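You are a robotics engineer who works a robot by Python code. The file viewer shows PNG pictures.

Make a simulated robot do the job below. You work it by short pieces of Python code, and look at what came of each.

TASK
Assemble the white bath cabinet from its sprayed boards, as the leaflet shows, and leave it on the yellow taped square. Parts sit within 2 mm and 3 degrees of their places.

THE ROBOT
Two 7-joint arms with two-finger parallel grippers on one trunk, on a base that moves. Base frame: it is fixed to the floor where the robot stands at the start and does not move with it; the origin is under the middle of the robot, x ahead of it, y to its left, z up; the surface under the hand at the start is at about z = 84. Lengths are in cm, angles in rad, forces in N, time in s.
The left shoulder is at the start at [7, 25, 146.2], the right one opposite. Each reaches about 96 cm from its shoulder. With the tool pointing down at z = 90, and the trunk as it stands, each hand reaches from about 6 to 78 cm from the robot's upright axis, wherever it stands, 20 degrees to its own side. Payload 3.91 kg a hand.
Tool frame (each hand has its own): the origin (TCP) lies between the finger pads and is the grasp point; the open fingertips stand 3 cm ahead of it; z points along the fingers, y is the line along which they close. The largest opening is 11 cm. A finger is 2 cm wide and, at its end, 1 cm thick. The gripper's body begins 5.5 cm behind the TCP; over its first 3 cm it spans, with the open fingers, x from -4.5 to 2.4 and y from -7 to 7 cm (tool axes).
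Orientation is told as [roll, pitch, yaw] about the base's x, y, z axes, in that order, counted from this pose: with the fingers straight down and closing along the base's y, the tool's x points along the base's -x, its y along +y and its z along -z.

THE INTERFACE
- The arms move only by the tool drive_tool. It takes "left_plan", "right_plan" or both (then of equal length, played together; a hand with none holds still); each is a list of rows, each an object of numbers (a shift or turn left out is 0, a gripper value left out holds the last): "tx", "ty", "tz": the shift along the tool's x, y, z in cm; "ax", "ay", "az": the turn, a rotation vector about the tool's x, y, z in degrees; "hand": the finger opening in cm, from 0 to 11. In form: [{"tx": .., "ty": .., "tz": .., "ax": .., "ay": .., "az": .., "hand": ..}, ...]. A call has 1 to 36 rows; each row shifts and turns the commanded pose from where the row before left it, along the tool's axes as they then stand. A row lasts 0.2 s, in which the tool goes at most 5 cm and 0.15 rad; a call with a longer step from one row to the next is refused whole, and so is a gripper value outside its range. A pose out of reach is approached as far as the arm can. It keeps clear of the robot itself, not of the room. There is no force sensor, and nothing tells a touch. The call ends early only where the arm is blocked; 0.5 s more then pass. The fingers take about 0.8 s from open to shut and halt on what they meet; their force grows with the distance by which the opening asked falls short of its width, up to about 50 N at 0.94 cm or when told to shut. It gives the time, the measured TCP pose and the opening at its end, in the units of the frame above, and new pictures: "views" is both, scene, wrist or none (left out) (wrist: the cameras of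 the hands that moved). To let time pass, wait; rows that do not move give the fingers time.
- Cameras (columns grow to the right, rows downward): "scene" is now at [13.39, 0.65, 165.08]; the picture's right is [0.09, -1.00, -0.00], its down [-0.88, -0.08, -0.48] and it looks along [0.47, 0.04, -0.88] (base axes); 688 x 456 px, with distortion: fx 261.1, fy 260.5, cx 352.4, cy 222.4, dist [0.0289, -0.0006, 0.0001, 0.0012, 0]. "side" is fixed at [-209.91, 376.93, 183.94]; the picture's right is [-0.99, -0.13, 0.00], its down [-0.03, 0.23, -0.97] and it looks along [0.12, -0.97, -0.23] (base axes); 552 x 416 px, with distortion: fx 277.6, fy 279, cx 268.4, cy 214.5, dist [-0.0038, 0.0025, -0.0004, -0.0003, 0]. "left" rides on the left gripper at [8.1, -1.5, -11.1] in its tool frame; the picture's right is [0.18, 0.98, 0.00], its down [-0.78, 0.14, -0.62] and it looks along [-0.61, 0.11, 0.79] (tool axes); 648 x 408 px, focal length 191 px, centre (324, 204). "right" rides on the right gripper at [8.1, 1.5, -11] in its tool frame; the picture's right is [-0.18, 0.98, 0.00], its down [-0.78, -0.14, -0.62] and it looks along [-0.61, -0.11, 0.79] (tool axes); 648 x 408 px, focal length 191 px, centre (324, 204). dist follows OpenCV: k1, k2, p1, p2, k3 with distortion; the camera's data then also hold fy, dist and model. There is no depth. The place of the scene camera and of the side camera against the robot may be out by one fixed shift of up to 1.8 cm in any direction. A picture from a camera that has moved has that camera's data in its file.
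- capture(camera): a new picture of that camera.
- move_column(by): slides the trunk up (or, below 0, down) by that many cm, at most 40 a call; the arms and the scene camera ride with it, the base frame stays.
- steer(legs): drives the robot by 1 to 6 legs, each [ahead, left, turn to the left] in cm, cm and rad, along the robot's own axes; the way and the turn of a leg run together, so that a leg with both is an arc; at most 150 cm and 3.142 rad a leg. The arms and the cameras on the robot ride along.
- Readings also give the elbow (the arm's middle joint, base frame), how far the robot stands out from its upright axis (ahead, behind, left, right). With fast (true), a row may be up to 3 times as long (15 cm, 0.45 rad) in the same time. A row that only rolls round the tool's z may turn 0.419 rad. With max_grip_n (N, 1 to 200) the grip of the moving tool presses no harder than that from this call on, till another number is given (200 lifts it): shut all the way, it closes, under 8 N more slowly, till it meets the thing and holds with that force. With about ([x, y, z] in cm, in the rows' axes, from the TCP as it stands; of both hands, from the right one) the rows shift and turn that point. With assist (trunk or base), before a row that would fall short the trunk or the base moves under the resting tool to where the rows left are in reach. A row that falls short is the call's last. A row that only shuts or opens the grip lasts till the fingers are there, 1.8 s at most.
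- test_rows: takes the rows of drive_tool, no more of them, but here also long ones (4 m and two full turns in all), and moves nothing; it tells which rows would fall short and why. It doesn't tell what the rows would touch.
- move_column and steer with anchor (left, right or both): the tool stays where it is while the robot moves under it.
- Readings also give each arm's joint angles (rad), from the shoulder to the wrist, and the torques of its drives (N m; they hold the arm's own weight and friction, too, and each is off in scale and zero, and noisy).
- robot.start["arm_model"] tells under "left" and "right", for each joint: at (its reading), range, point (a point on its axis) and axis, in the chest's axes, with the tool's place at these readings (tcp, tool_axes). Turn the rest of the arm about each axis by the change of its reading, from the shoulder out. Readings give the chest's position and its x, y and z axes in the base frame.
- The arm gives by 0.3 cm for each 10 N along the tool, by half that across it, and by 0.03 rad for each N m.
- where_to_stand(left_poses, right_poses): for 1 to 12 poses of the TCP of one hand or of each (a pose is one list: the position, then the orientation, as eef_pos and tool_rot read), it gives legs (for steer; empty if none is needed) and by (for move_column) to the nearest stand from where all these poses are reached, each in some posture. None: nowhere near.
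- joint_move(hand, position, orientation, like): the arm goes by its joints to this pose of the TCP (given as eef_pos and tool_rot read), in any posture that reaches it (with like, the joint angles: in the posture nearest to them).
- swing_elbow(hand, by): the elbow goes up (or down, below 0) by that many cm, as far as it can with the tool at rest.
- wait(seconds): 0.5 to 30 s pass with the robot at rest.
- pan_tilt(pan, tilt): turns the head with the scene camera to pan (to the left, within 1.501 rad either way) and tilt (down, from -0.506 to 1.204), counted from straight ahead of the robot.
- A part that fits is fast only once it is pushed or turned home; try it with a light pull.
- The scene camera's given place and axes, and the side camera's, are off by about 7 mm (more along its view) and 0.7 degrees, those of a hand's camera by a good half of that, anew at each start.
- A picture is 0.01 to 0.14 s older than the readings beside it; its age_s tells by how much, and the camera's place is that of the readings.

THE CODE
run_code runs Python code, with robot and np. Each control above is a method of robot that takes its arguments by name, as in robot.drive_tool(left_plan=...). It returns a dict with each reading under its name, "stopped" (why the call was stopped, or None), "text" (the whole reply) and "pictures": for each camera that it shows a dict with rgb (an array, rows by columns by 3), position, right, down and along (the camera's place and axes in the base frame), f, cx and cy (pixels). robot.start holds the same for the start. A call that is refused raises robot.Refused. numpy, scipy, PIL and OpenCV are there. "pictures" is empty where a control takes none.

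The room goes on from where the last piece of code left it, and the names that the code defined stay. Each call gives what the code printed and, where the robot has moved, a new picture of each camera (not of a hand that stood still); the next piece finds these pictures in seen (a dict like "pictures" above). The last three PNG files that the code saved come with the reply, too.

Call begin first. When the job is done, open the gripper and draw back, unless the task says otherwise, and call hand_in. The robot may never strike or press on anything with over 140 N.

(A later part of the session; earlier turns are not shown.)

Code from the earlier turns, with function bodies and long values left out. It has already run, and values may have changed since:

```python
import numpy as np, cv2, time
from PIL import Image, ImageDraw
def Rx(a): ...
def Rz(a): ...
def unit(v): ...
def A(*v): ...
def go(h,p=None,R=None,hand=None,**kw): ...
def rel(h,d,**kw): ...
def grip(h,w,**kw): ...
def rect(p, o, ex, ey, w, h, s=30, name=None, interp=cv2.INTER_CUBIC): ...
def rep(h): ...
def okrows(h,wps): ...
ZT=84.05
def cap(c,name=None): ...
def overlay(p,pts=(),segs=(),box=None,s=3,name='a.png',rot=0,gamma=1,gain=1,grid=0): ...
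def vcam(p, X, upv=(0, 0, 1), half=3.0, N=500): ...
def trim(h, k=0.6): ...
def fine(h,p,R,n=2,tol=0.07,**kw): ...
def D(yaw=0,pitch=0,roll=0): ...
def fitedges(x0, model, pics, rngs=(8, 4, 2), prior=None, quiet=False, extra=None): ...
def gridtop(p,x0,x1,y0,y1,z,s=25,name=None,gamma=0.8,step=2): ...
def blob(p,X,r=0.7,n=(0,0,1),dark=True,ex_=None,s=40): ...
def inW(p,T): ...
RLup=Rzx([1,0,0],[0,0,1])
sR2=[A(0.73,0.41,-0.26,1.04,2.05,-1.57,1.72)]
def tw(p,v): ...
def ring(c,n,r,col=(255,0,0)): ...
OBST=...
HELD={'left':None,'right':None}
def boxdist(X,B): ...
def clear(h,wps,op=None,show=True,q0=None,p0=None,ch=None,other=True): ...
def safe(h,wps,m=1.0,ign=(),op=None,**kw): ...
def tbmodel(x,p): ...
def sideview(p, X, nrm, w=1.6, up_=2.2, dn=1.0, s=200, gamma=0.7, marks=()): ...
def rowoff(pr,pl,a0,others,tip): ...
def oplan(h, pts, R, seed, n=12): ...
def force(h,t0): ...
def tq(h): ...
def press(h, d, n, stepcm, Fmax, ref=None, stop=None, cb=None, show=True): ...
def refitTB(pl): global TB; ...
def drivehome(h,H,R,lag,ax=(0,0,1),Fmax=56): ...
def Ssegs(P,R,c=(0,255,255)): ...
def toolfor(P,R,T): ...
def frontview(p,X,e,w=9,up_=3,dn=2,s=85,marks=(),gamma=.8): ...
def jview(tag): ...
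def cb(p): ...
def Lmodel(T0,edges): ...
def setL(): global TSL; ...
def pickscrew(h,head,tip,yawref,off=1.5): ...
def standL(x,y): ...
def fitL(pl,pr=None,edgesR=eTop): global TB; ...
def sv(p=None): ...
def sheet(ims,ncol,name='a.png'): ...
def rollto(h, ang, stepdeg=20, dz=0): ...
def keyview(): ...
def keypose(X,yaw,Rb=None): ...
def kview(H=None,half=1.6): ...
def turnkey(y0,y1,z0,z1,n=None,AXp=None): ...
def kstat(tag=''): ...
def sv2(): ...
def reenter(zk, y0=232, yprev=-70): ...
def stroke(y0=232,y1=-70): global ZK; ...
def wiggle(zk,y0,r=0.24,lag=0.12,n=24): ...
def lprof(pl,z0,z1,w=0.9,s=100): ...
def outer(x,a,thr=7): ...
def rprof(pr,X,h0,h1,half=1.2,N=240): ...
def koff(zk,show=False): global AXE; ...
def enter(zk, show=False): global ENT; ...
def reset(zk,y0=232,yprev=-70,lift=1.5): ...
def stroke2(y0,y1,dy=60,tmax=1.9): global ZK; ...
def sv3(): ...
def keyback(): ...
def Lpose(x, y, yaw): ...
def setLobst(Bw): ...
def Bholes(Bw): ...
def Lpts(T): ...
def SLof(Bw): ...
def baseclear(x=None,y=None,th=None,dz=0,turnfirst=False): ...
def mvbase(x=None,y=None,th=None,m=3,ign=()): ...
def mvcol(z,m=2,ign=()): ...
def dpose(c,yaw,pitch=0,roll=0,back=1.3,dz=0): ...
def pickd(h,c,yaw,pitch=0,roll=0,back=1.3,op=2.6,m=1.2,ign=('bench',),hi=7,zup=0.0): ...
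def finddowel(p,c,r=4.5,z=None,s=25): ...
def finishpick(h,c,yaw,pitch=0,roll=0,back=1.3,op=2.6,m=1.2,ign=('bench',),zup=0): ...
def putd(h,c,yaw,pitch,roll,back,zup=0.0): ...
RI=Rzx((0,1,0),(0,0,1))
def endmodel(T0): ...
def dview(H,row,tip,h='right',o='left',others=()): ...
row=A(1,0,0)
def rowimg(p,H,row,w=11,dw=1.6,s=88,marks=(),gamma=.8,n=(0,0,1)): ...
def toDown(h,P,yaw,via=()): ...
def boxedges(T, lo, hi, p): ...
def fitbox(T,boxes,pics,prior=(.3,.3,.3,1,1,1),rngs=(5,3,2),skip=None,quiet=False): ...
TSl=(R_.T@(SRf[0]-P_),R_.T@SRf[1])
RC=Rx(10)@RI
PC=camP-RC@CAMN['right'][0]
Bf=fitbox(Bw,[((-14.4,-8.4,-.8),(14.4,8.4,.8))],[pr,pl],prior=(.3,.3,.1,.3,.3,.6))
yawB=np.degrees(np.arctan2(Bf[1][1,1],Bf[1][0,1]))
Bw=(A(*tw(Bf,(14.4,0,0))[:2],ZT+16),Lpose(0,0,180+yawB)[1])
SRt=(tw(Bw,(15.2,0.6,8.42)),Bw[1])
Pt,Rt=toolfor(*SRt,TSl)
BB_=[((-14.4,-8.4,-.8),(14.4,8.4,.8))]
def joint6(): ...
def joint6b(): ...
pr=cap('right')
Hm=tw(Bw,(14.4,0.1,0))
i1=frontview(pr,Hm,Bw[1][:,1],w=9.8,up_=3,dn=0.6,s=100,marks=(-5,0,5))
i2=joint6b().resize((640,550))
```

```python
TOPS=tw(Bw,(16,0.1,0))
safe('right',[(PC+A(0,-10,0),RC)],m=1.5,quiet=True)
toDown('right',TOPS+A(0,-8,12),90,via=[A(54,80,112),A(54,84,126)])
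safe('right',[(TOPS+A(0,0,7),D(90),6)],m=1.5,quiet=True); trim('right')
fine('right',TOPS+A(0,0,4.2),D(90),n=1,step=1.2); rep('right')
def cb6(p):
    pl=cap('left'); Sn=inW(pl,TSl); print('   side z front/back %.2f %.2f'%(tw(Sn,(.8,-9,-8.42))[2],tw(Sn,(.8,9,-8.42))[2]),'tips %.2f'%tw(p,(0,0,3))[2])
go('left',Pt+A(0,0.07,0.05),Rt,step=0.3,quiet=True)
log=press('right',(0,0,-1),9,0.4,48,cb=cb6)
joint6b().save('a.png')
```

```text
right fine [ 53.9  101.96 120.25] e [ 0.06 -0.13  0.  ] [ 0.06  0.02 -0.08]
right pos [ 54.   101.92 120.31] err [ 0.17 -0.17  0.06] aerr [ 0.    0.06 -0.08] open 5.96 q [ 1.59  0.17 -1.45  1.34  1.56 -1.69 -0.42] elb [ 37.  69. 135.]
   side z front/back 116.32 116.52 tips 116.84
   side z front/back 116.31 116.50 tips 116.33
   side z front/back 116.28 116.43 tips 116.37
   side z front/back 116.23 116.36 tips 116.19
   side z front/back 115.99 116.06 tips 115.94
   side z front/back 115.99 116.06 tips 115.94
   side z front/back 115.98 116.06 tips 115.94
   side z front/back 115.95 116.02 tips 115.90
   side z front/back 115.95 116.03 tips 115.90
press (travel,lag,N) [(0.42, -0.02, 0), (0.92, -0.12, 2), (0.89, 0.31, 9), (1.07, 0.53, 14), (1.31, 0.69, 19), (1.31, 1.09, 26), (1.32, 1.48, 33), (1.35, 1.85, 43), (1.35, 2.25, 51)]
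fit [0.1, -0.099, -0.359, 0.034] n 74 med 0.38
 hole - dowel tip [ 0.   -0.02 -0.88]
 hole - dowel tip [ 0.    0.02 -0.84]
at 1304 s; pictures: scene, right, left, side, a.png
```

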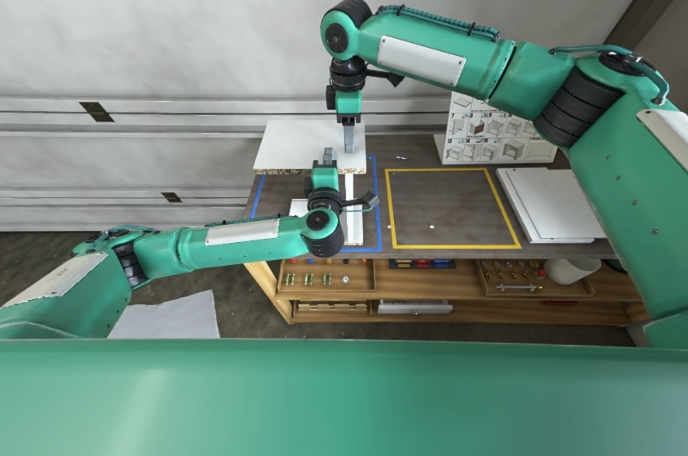

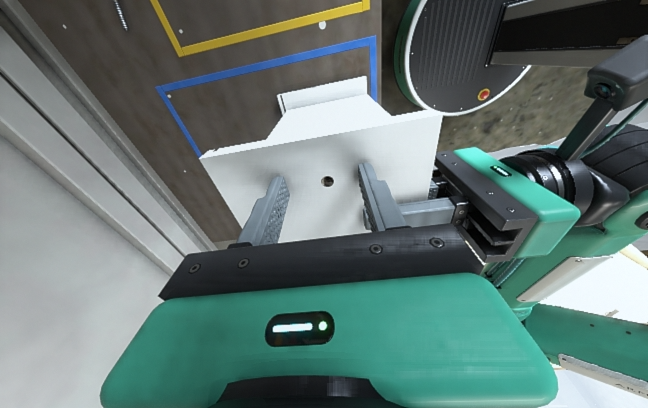

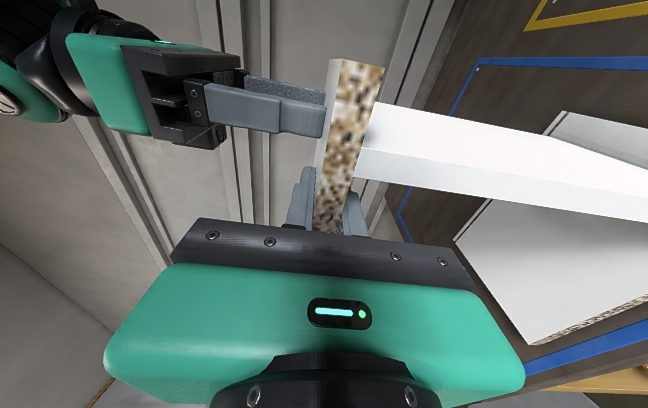

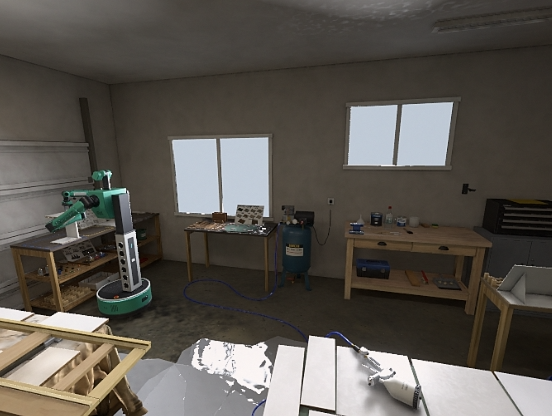

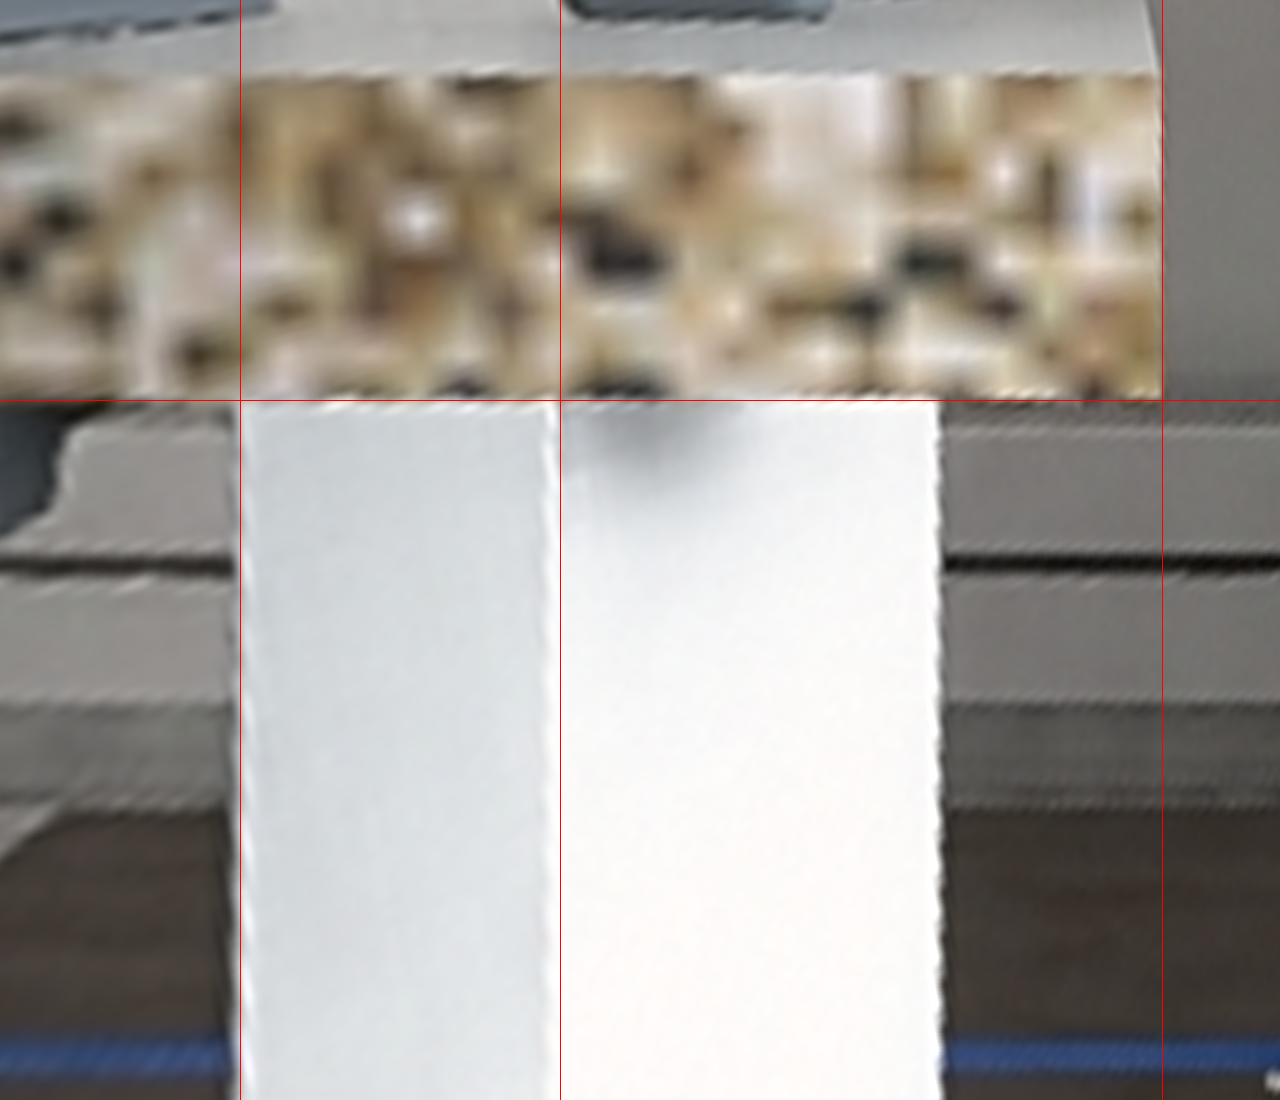

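```python
rel('right',(0,0,2.4),step=0.6,quiet=True); rel('right',(0,0,4),step=2,quiet=True); trim('right')
t0=tq('left'); rel('left',(0,0,0.45),step=0.2,quiet=True); print(force('left',t0)); i1=joint6b().resize((640,550))
rel('left',(0,0,-0.45),step=0.2,quiet=True); print(force('left',t0)); rep('left')
grip('left',2.3); i2=joint6b().resize((640,550)); rep('left')
sheet([i1,i2],2)
```

```text
[ 1.24 -0.07  7.34]
fit [0.243, -0.217, -0.387, 0.516] n 46 med 0.13
 hole - dowel tip [-0.01 -0.01 -0.39]
 hole - dowel tip [-0.01  0.07 -0.55]
[ 1.89 -1.4  -3.26]
left pos [ 47.85 106.55 115.18] err [-0.17  0.02 -0.08] aerr [ 0.02 -0.15  0.14] open 1.59 q [ 0.87  0.54 -1.41  2.14  2.53  1.52 -0.14] elb [ 25. 143. 112.]
left opening 2.28
fit [0.34, -0.159, -0.225, -0.132] n 66 med 0.14
 hole - dowel tip [ 0.   -0.18 -0.9 ]
 hole - dowel tip [ 0.   -0.12 -0.89]
left pos [ 47.87 106.57 115.12] err [-0.15  0.03 -0.14] aerr [-0.03 -0.04  0.14] open 2.28 q [ 0.87  0.54 -1.41  2.14  2.53  1.52 -0.13] elb [ 25. 143. 112.]
at 1309 s; pictures: scene, right, left, side, a.png
```

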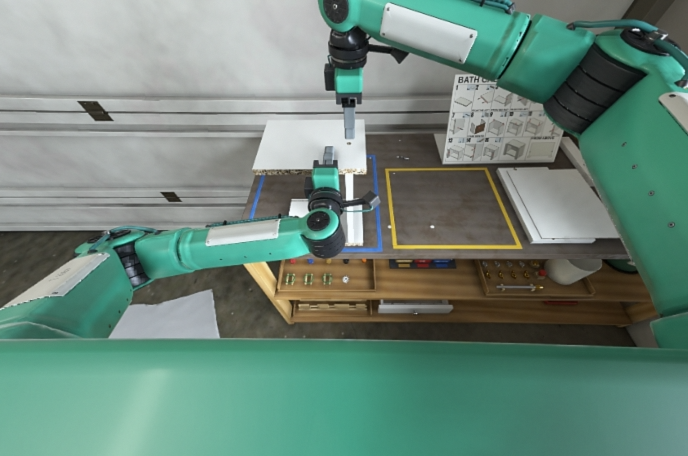

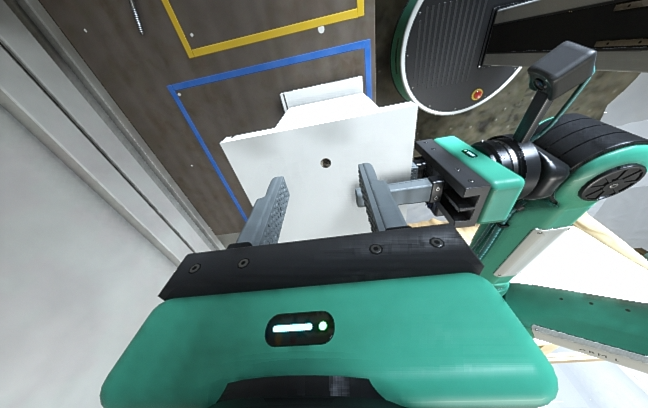

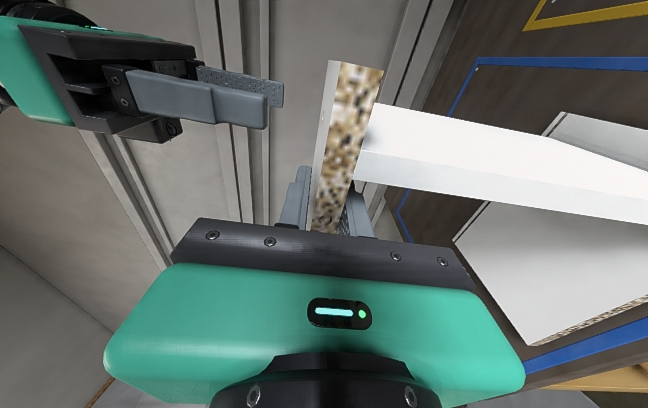

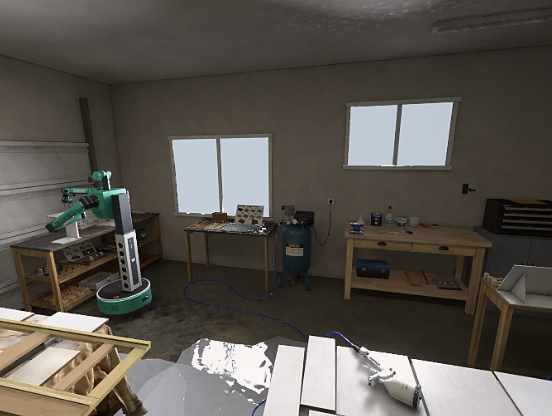

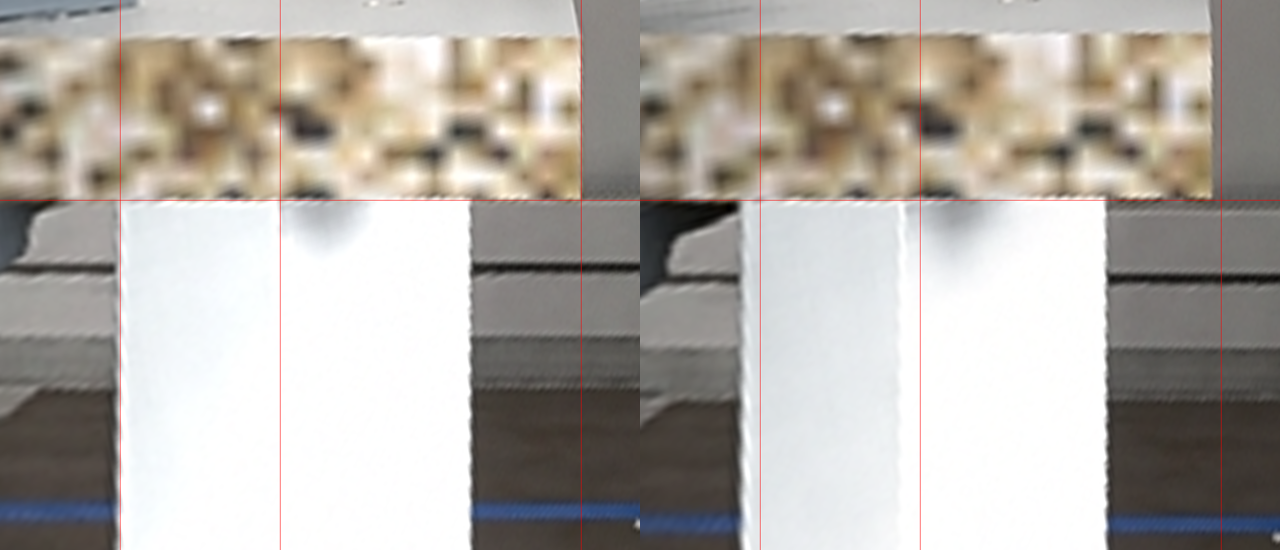

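```python
grip('left',4.5); HELD['left']=None; rel('left',(-10,0,0),step=2,quiet=True); trim('left')
def setUobst(Bw):
    setLobst(Bw); OBST['SR']=(Bw[0],Bw[1],A(14.4,-8.4,-3.83),A(16,9.6,20.62))
setUobst(Bw)
pr=cap('right'); HS2,d=blob(pr,TOPS,0.9); print(HS2,d,TOPS)
safe('left',[(A(29,124,117),Rz(-10)@RLup)],m=1.5,quiet=True)
safe('right',[(A(54,92,127),D(90)),(A(50,72,118),D(74))],m=2,quiet=True)
print({k:round(v,1) for k,v in baseclear(7,100,8).items() if v<8})
```

```text
left opening 4.48
[ 53.63 102.02 116.05] 0.97801902230084 [ 53.84 102.1  116.05]
UNSAFE {} left hand would fall short: row 1 (row 1: joint 4 at its end (1 is at the shoulder); short by 13.0 cm and 1.047 rad; the last pose is in reach with the trunk moved by 10.0 cm; with assist the robot looks for a place from which the rows are in reach)
Traceback (most recent call last):
  File "code171", line 6, in <module>
    safe('left',[(A(29,124,117),Rz(-10)@RLup)],m=1.5,quiet=True)
    ~~~~^^^^^^^^^^^^^^^^^^^^^^^^^^^^^^^^^^^^^^^^^^^^^^^^^^^^^^^^
RuntimeError: unsafe
at 1311 s; pictures: scene, left, side
```

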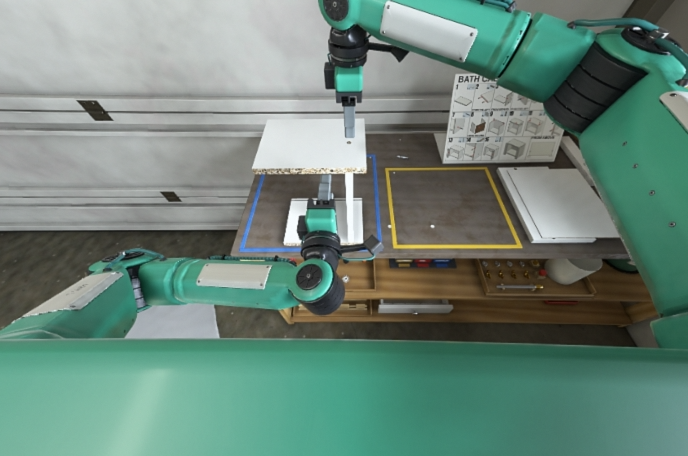

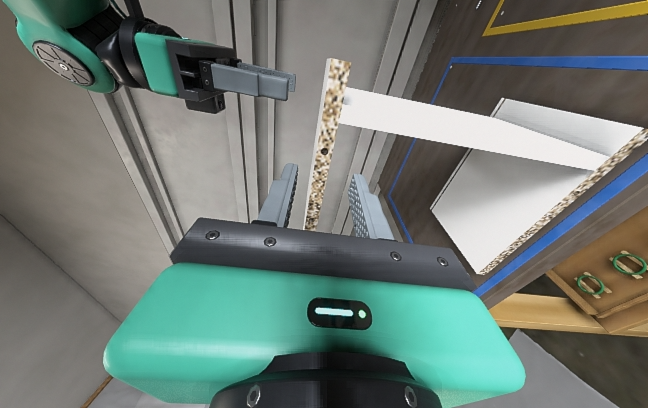

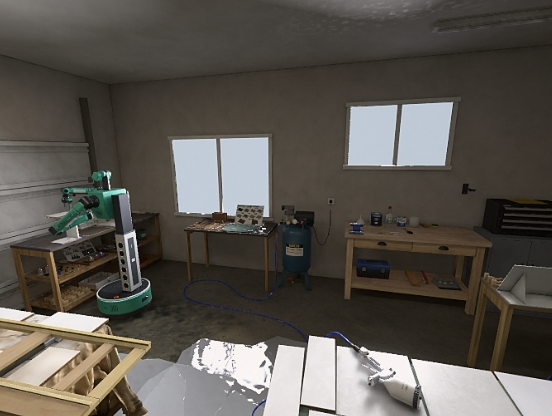

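```python
for P,R in[(A(-10+28,100+45,100),Rz(0)@RLup),(A(-10+27,100+35,98),Rz(-20)@RLup),(A(-10+28,100+55,108),Rz(0)@RLup)]:
    w=[(A(34,122,108),Rz(-10)@Rx(45)@RLup),(P,R)]
    clear('left',w); print(okrows('left',w))
```

```text
clear {'SR': 5.0} ikerr 0.00 marg 0.08 q [ 0.09  1.55 -1.63  2.17  1.6   1.55  2.52]
(True, 'every row is in reach')
clear {'SR': 5.0} ikerr 0.00 marg 0.08 q [ 0.12  1.45 -1.66  2.17  1.34  1.33  2.45]
(True, 'every row is in reach')
clear {'SR': 5.0} ikerr 0.00 marg 0.08 q [ 0.17  1.88 -1.67  2.16  1.58  1.49  2.85]
(True, 'every row is in reach')
at 1311 s; pictures: scene, side
```

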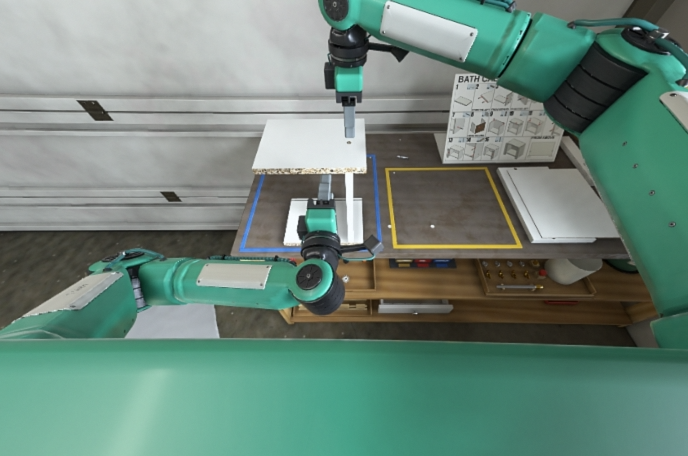

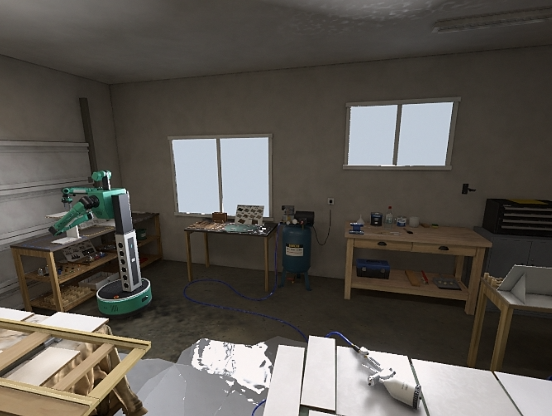

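```python
safe('left',[(A(34,122,108),Rz(-10)@Rx(45)@RLup),(A(17,135,98),Rz(-20)@RLup)],m=1.5)
safe('right',[(A(54,92,127),D(90)),(A(50,72,112),D(74))],m=2,quiet=True)
mvbase(7,100,8); mvcol(126)
safe('right',[(A(84,80,95),D(74),5)],m=1.5); p=cap('right')
gridtop(p,81,91,76,87,ZT+.4,s=70,name='a.png',step=1)
```

```text
left pos [ 16.95 134.95  98.17] err [-0.05 -0.05  0.17] aerr [-0.06 -0.21 -0.29] open 4.48 q [ 0.09  1.45 -1.64  2.17  1.33  1.34  2.45] elb [ -2. 164. 127.]
baseW [ 7.39 99.84  8.62]
chest z 126.07
right pos [83.82 80.14 95.22] err [-0.18  0.14  0.22] aerr [-0.07 -0.04 -0.01] open 4.96 q [ 1.35  0.64 -1.49  1.15  1.42 -1.45 -0.63] elb [ 53.  59. 119.]
at 1323 s; pictures: scene, right, left, side, a.png
```

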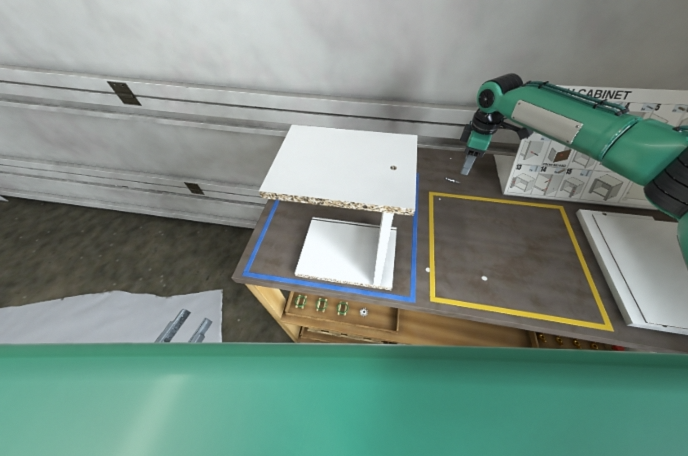

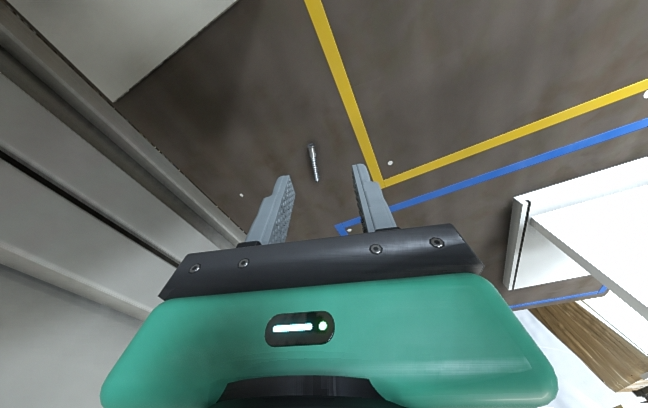

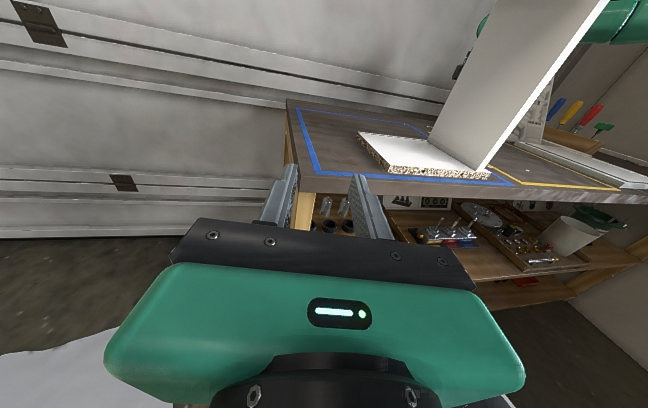

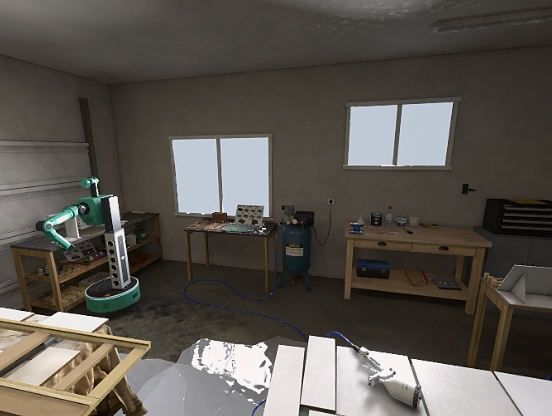

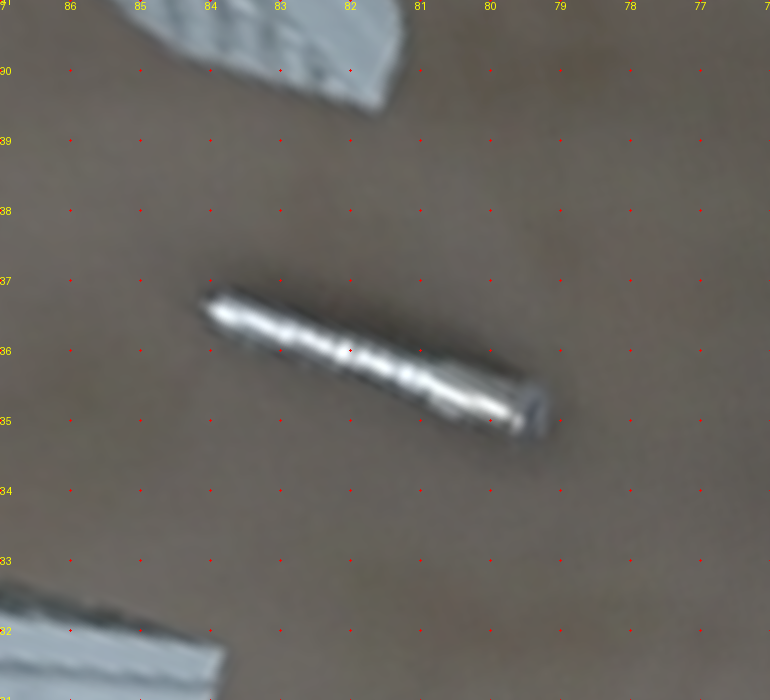

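```python
hd=A(85.15,79.35); tp=A(86.65,84.1); d=unit(tp-hd); yaw=np.degrees(np.arctan2(d[1],d[0]))
clear('right',[(A(*(hd+1.5*d),ZT+3),D(yaw))],op=2.6)
pickscrew('right',hd,tp,74)
```

```text
clear {'bench': 0.0, 'leaf': 5.8} ikerr 0.00 marg 0.60 q [ 1.25  0.52 -1.5   0.9   1.41 -1.33 -0.72]
right fine [85.73 80.6  87.94] e [ 0.13 -0.18  0.01] [ 0.16  0.26 -0.26]
at [ 0.12 -0.18  0.04]
right opening 0.54
held 0.54
at 1329 s; pictures: scene, right, left, side, a.png
```

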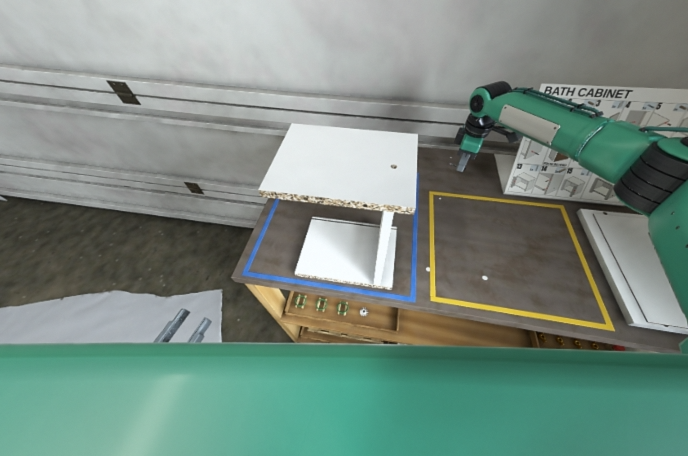

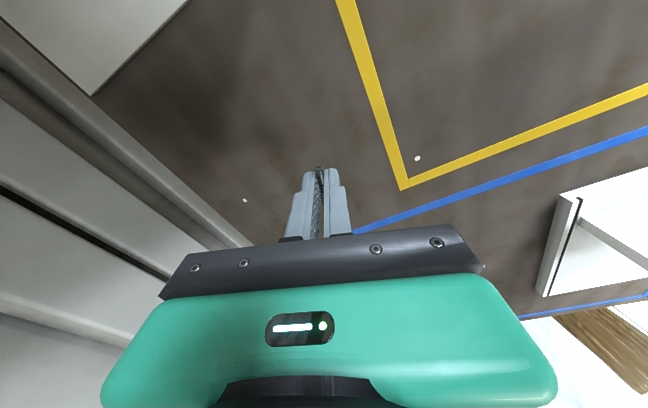

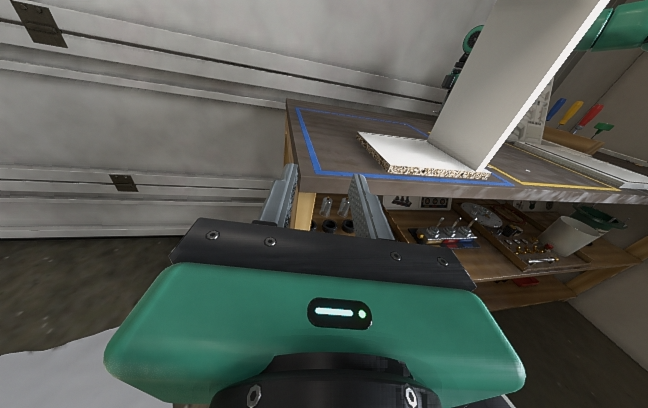

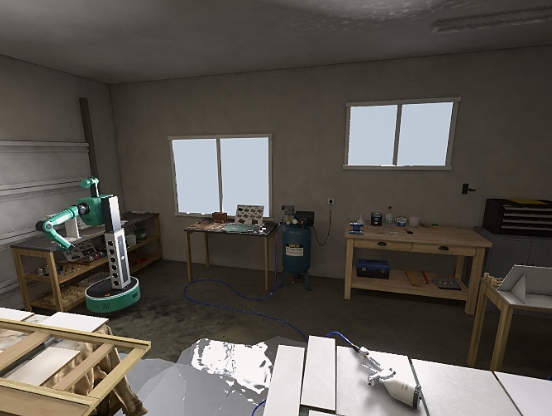

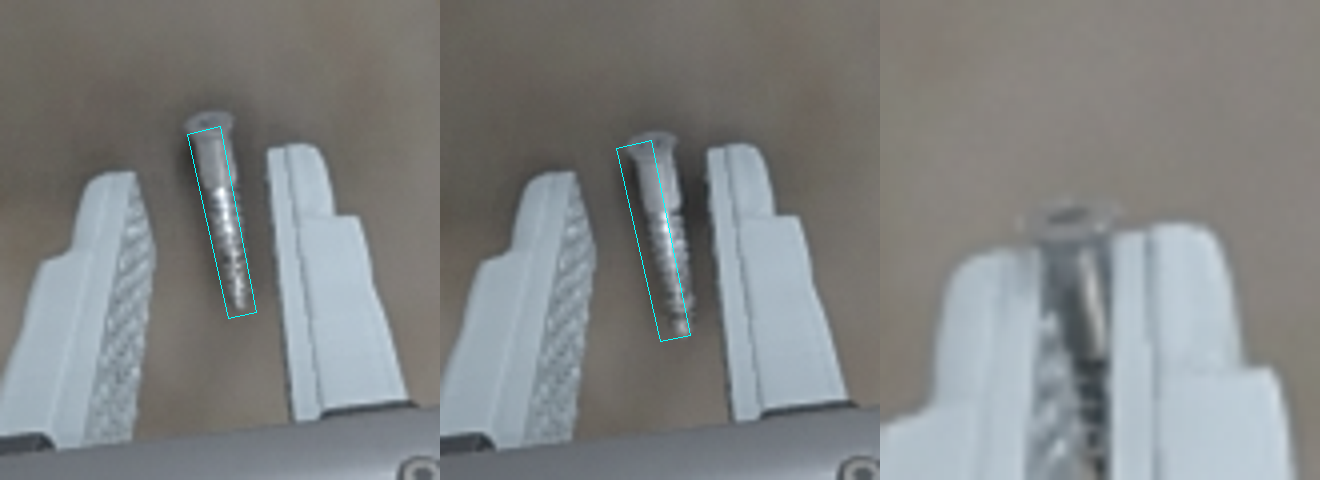

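```python
TIPS=A(-3.45,0,2.65)
safe('right',[(A(70,76,102),D(60)),(A(55,66,112),D(30))],m=2,quiet=True)
mvcol(139); mvbase(-9,100,0)
PLh=tw(Bw,(10.0,-8.4+2.5,0))
safe('left',[(A(30,118,108),Rz(-10)@RLup),(PLh+A(-9,0,0),RLup)],m=1.5,quiet=True); trim('left')
pl=fine('left',PLh+A(-6.5,0,0),RLup,n=1)
UB_=[((-14.4,-8.4,-.8),(14.4,8.4,.8)),((14.4,-8.4,-3.81),(16,9.6,20.64))]
def skipU(p,a,b): return (a[0]==14.4 and b[0]==14.4 and abs(a[2])==.8 and abs(b[2])==.8) or (a[1]>8 and b[1]>8 and min(a[0],b[0])<15)
Bf=fitbox(Bw,UB_,[pl],prior=(.2,.3,.2,.3,.3,.5),skip=skipU); print(tw(Bf,(10,-5.9,0))-PLh)
overlay(pl,segs=fitbox.segs[id(pl)],box=(0,0,648,260),s=3)
```

```text
chest z 138.55
baseW [ -9.36 100.2   -0.49]
left fine [ 41.37 102.08 109.99] e [ 0.03 -0.   -0.06] [0.21 0.09 0.32]
fit [-0.173, 0.086, -0.12, -0.131, -0.095, 0.328] n 307 med 0.06
[-0.19  0.07 -0.13]
at 1341 s; pictures: scene, right, left, side, a.png
```

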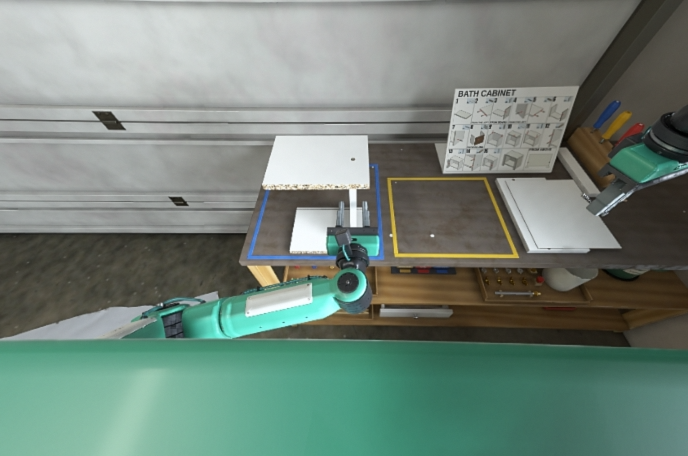

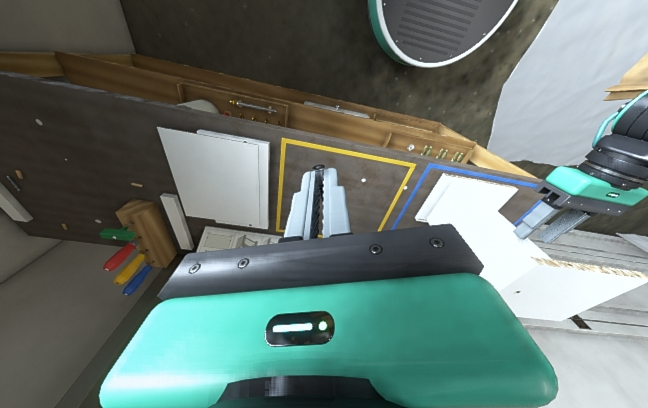

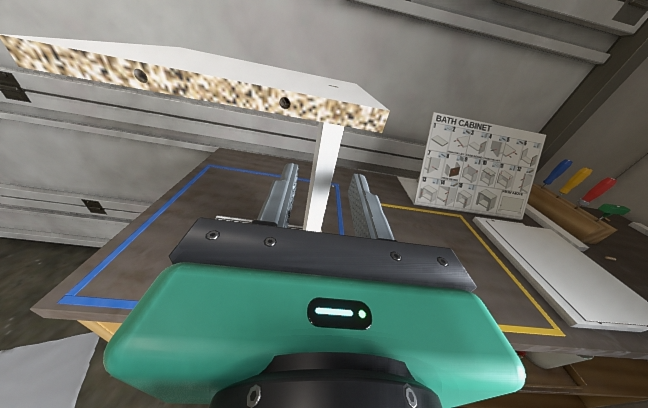

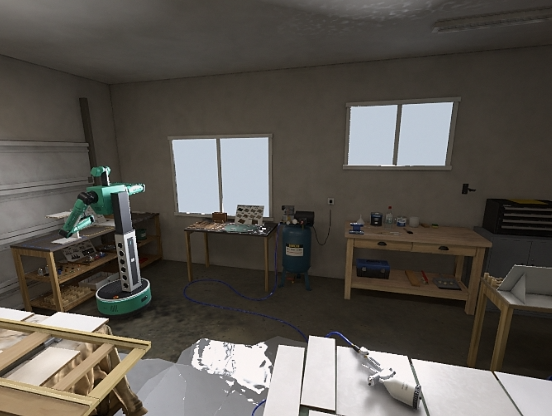

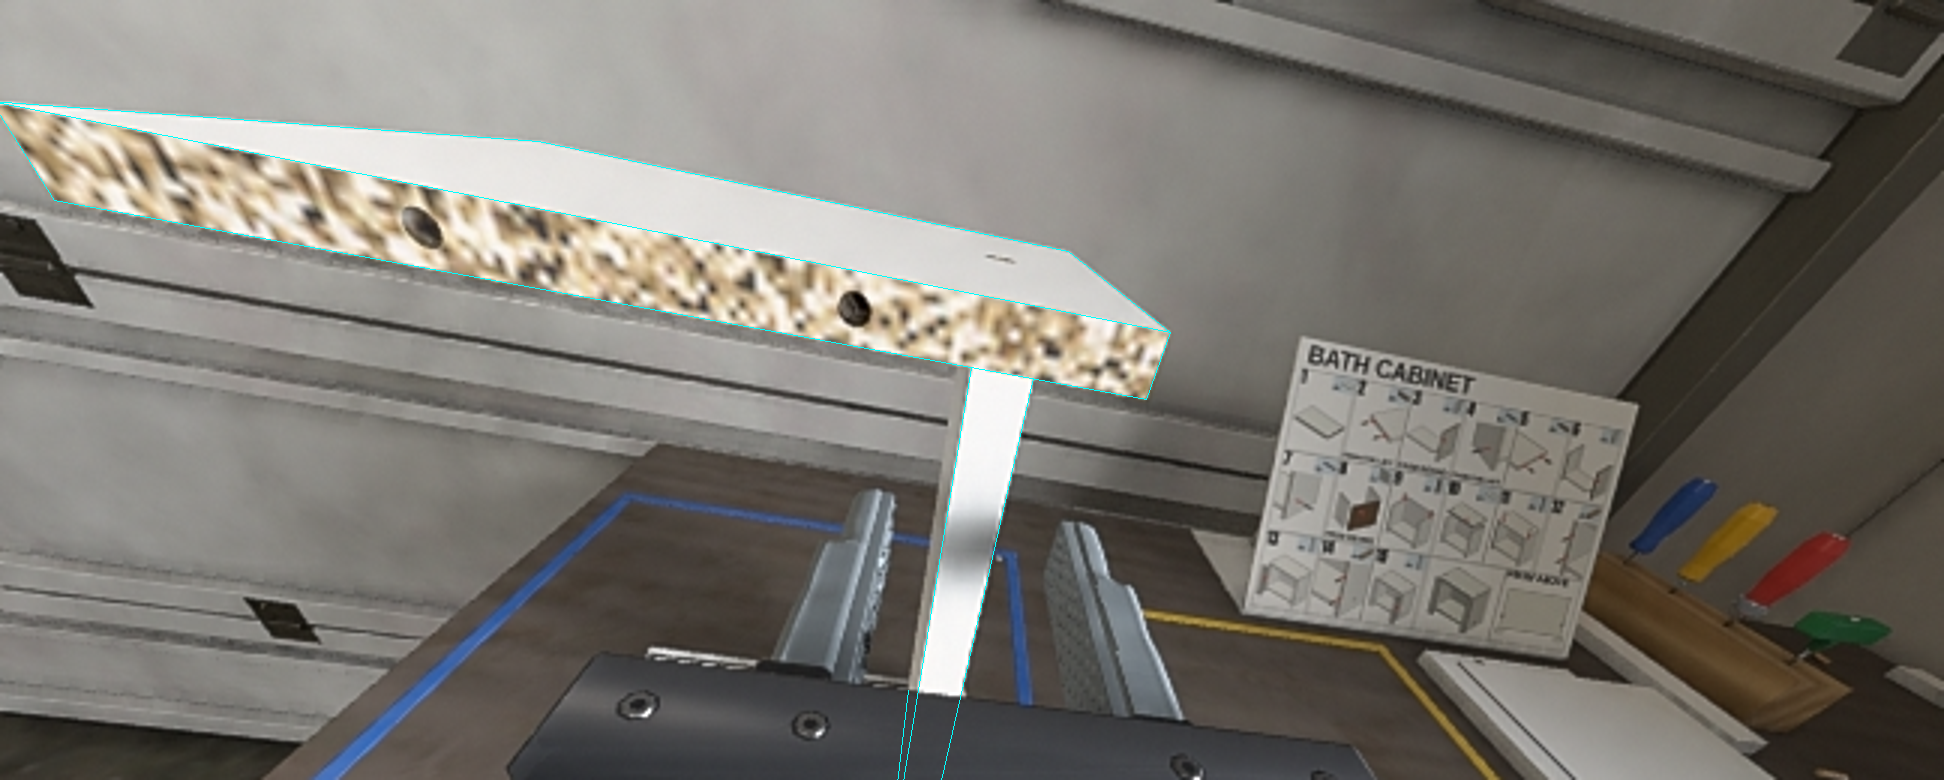

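```python
Bw=Bf; setUobst(Bw); PLh=tw(Bw,(10.0,-8.4+2.5,0))
go('left',PLh,RLup,step=1.5,quiet=True)
HSc=tw(Bw,(16,0.1,0))
Ppre=HSc-RI@TIPS+A(0,0,2.5)
w=oplan('right',[A(46,74,126),Ppre+A(0,-10,2)],RI,sR2[0]); safe('right',w,m=2,quiet=True); trim('right')
safe('right',[(Ppre+A(0,-4,0),RI)],m=1,quiet=True); pr=cap('right'); c,d=blob(pr,HSc,0.9); print('hole by right cam',c-HSc,d)
i0=overlay(vcam(pr,HSc,half=2.5,N=400),segs=ring(c,(0,0,1),.5),s=1,name=None)
HSr=c.copy()
pr=fine('right',A(HSr[0],HSc[1],HSc[2])-RI@TIPS+A(0,0,0.7),RI,step=1); pl=cap('left')
print(tw(pr,TIPS)-HSc)
i1=sideview(pl,HSc,row,w=1.3,up_=4.2,dn=.7,s=150)
i2=rowimg(pr,HSc,row,w=9.8,dw=4.5,s=60,marks=[(0,.5),(-8.5,0),(9.5,0)])
sheet([i0,i1,i2],3)
```

```text
hole by right cam [1.43 0.17 0.  ] 0.15450968080927582
right fine [ 55.11  99.52 120.19] e [ 0.05 -0.05  0.11] [-0.34 -0.01 -0.02]
[ 1.48 -0.07  0.79]
at 1352 s; pictures: scene, right, left, side, a.png
```

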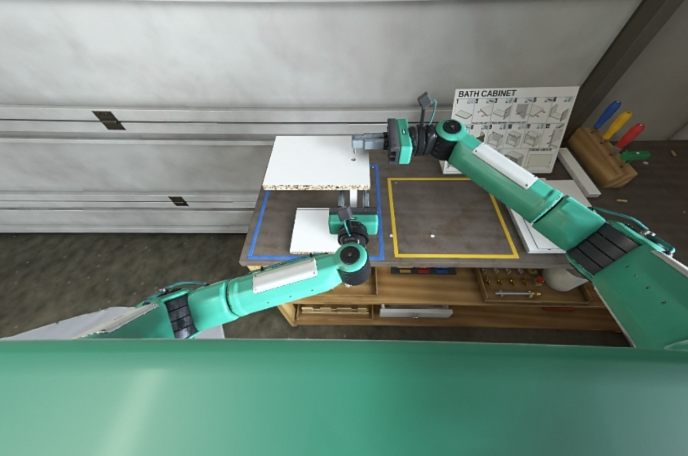

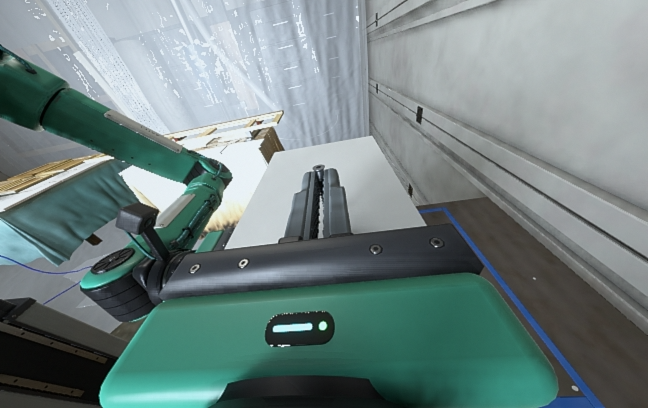

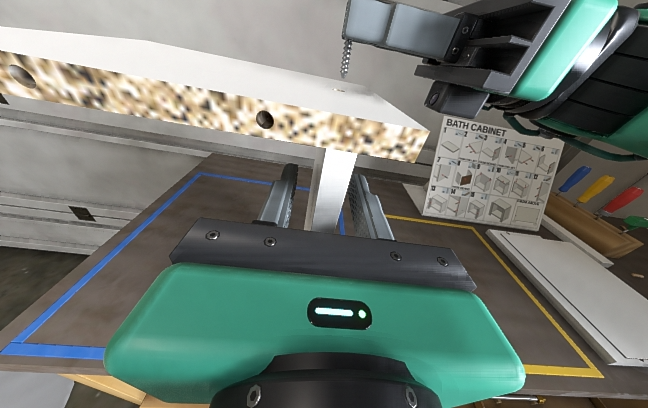

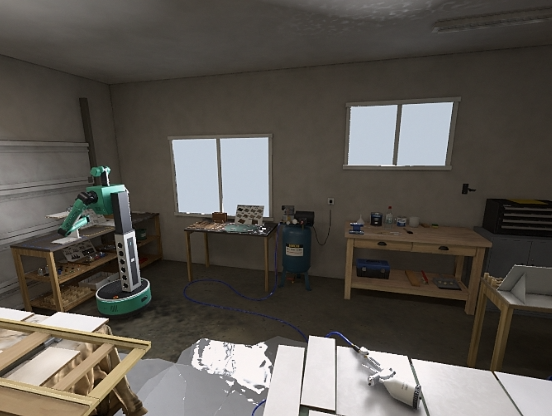

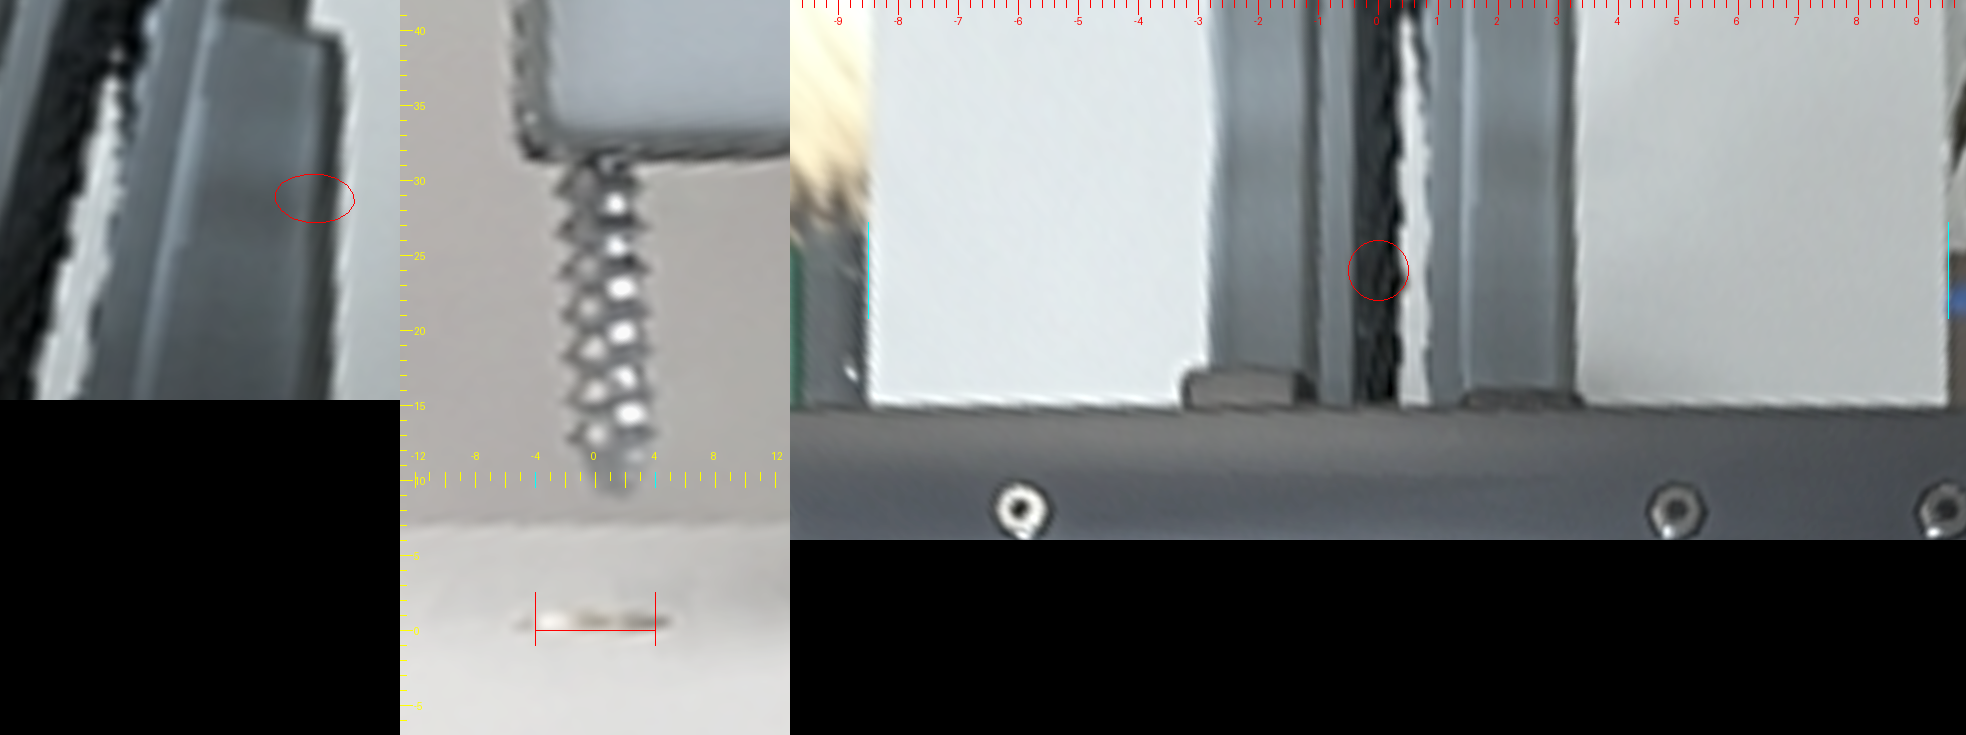

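```python
TIPS=A(-3.45,0,2.59); RS_=Rx(2.8)@RI
pr=fine('right',HSc-RS_@TIPS+A(0,0,0.45),RS_,step=1); pl=cap('left'); print(tw(pr,TIPS)-HSc)
def sview(H,tip):
    pr=cap('right'); pl=cap('left'); print('tip-H',tw(pr,tip)-H)
    sheet([sideview(pl,H,row,w=1.3,up_=4.2,dn=.7,s=130),rowimg(pr,H,row,w=9.8,dw=3,s=80,marks=[(0,.5),(-8.5,0),(9.5,0)])],2)
sview(HSc,TIPS)
```

```text
right fine [ 53.68  99.49 119.74] e [0.04 0.02 0.05] [-0.06  0.18 -0.01]
[0.03 0.02 0.49]
tip-H [0.03 0.02 0.49]
at 1353 s; pictures: scene, right, side, a.png
```

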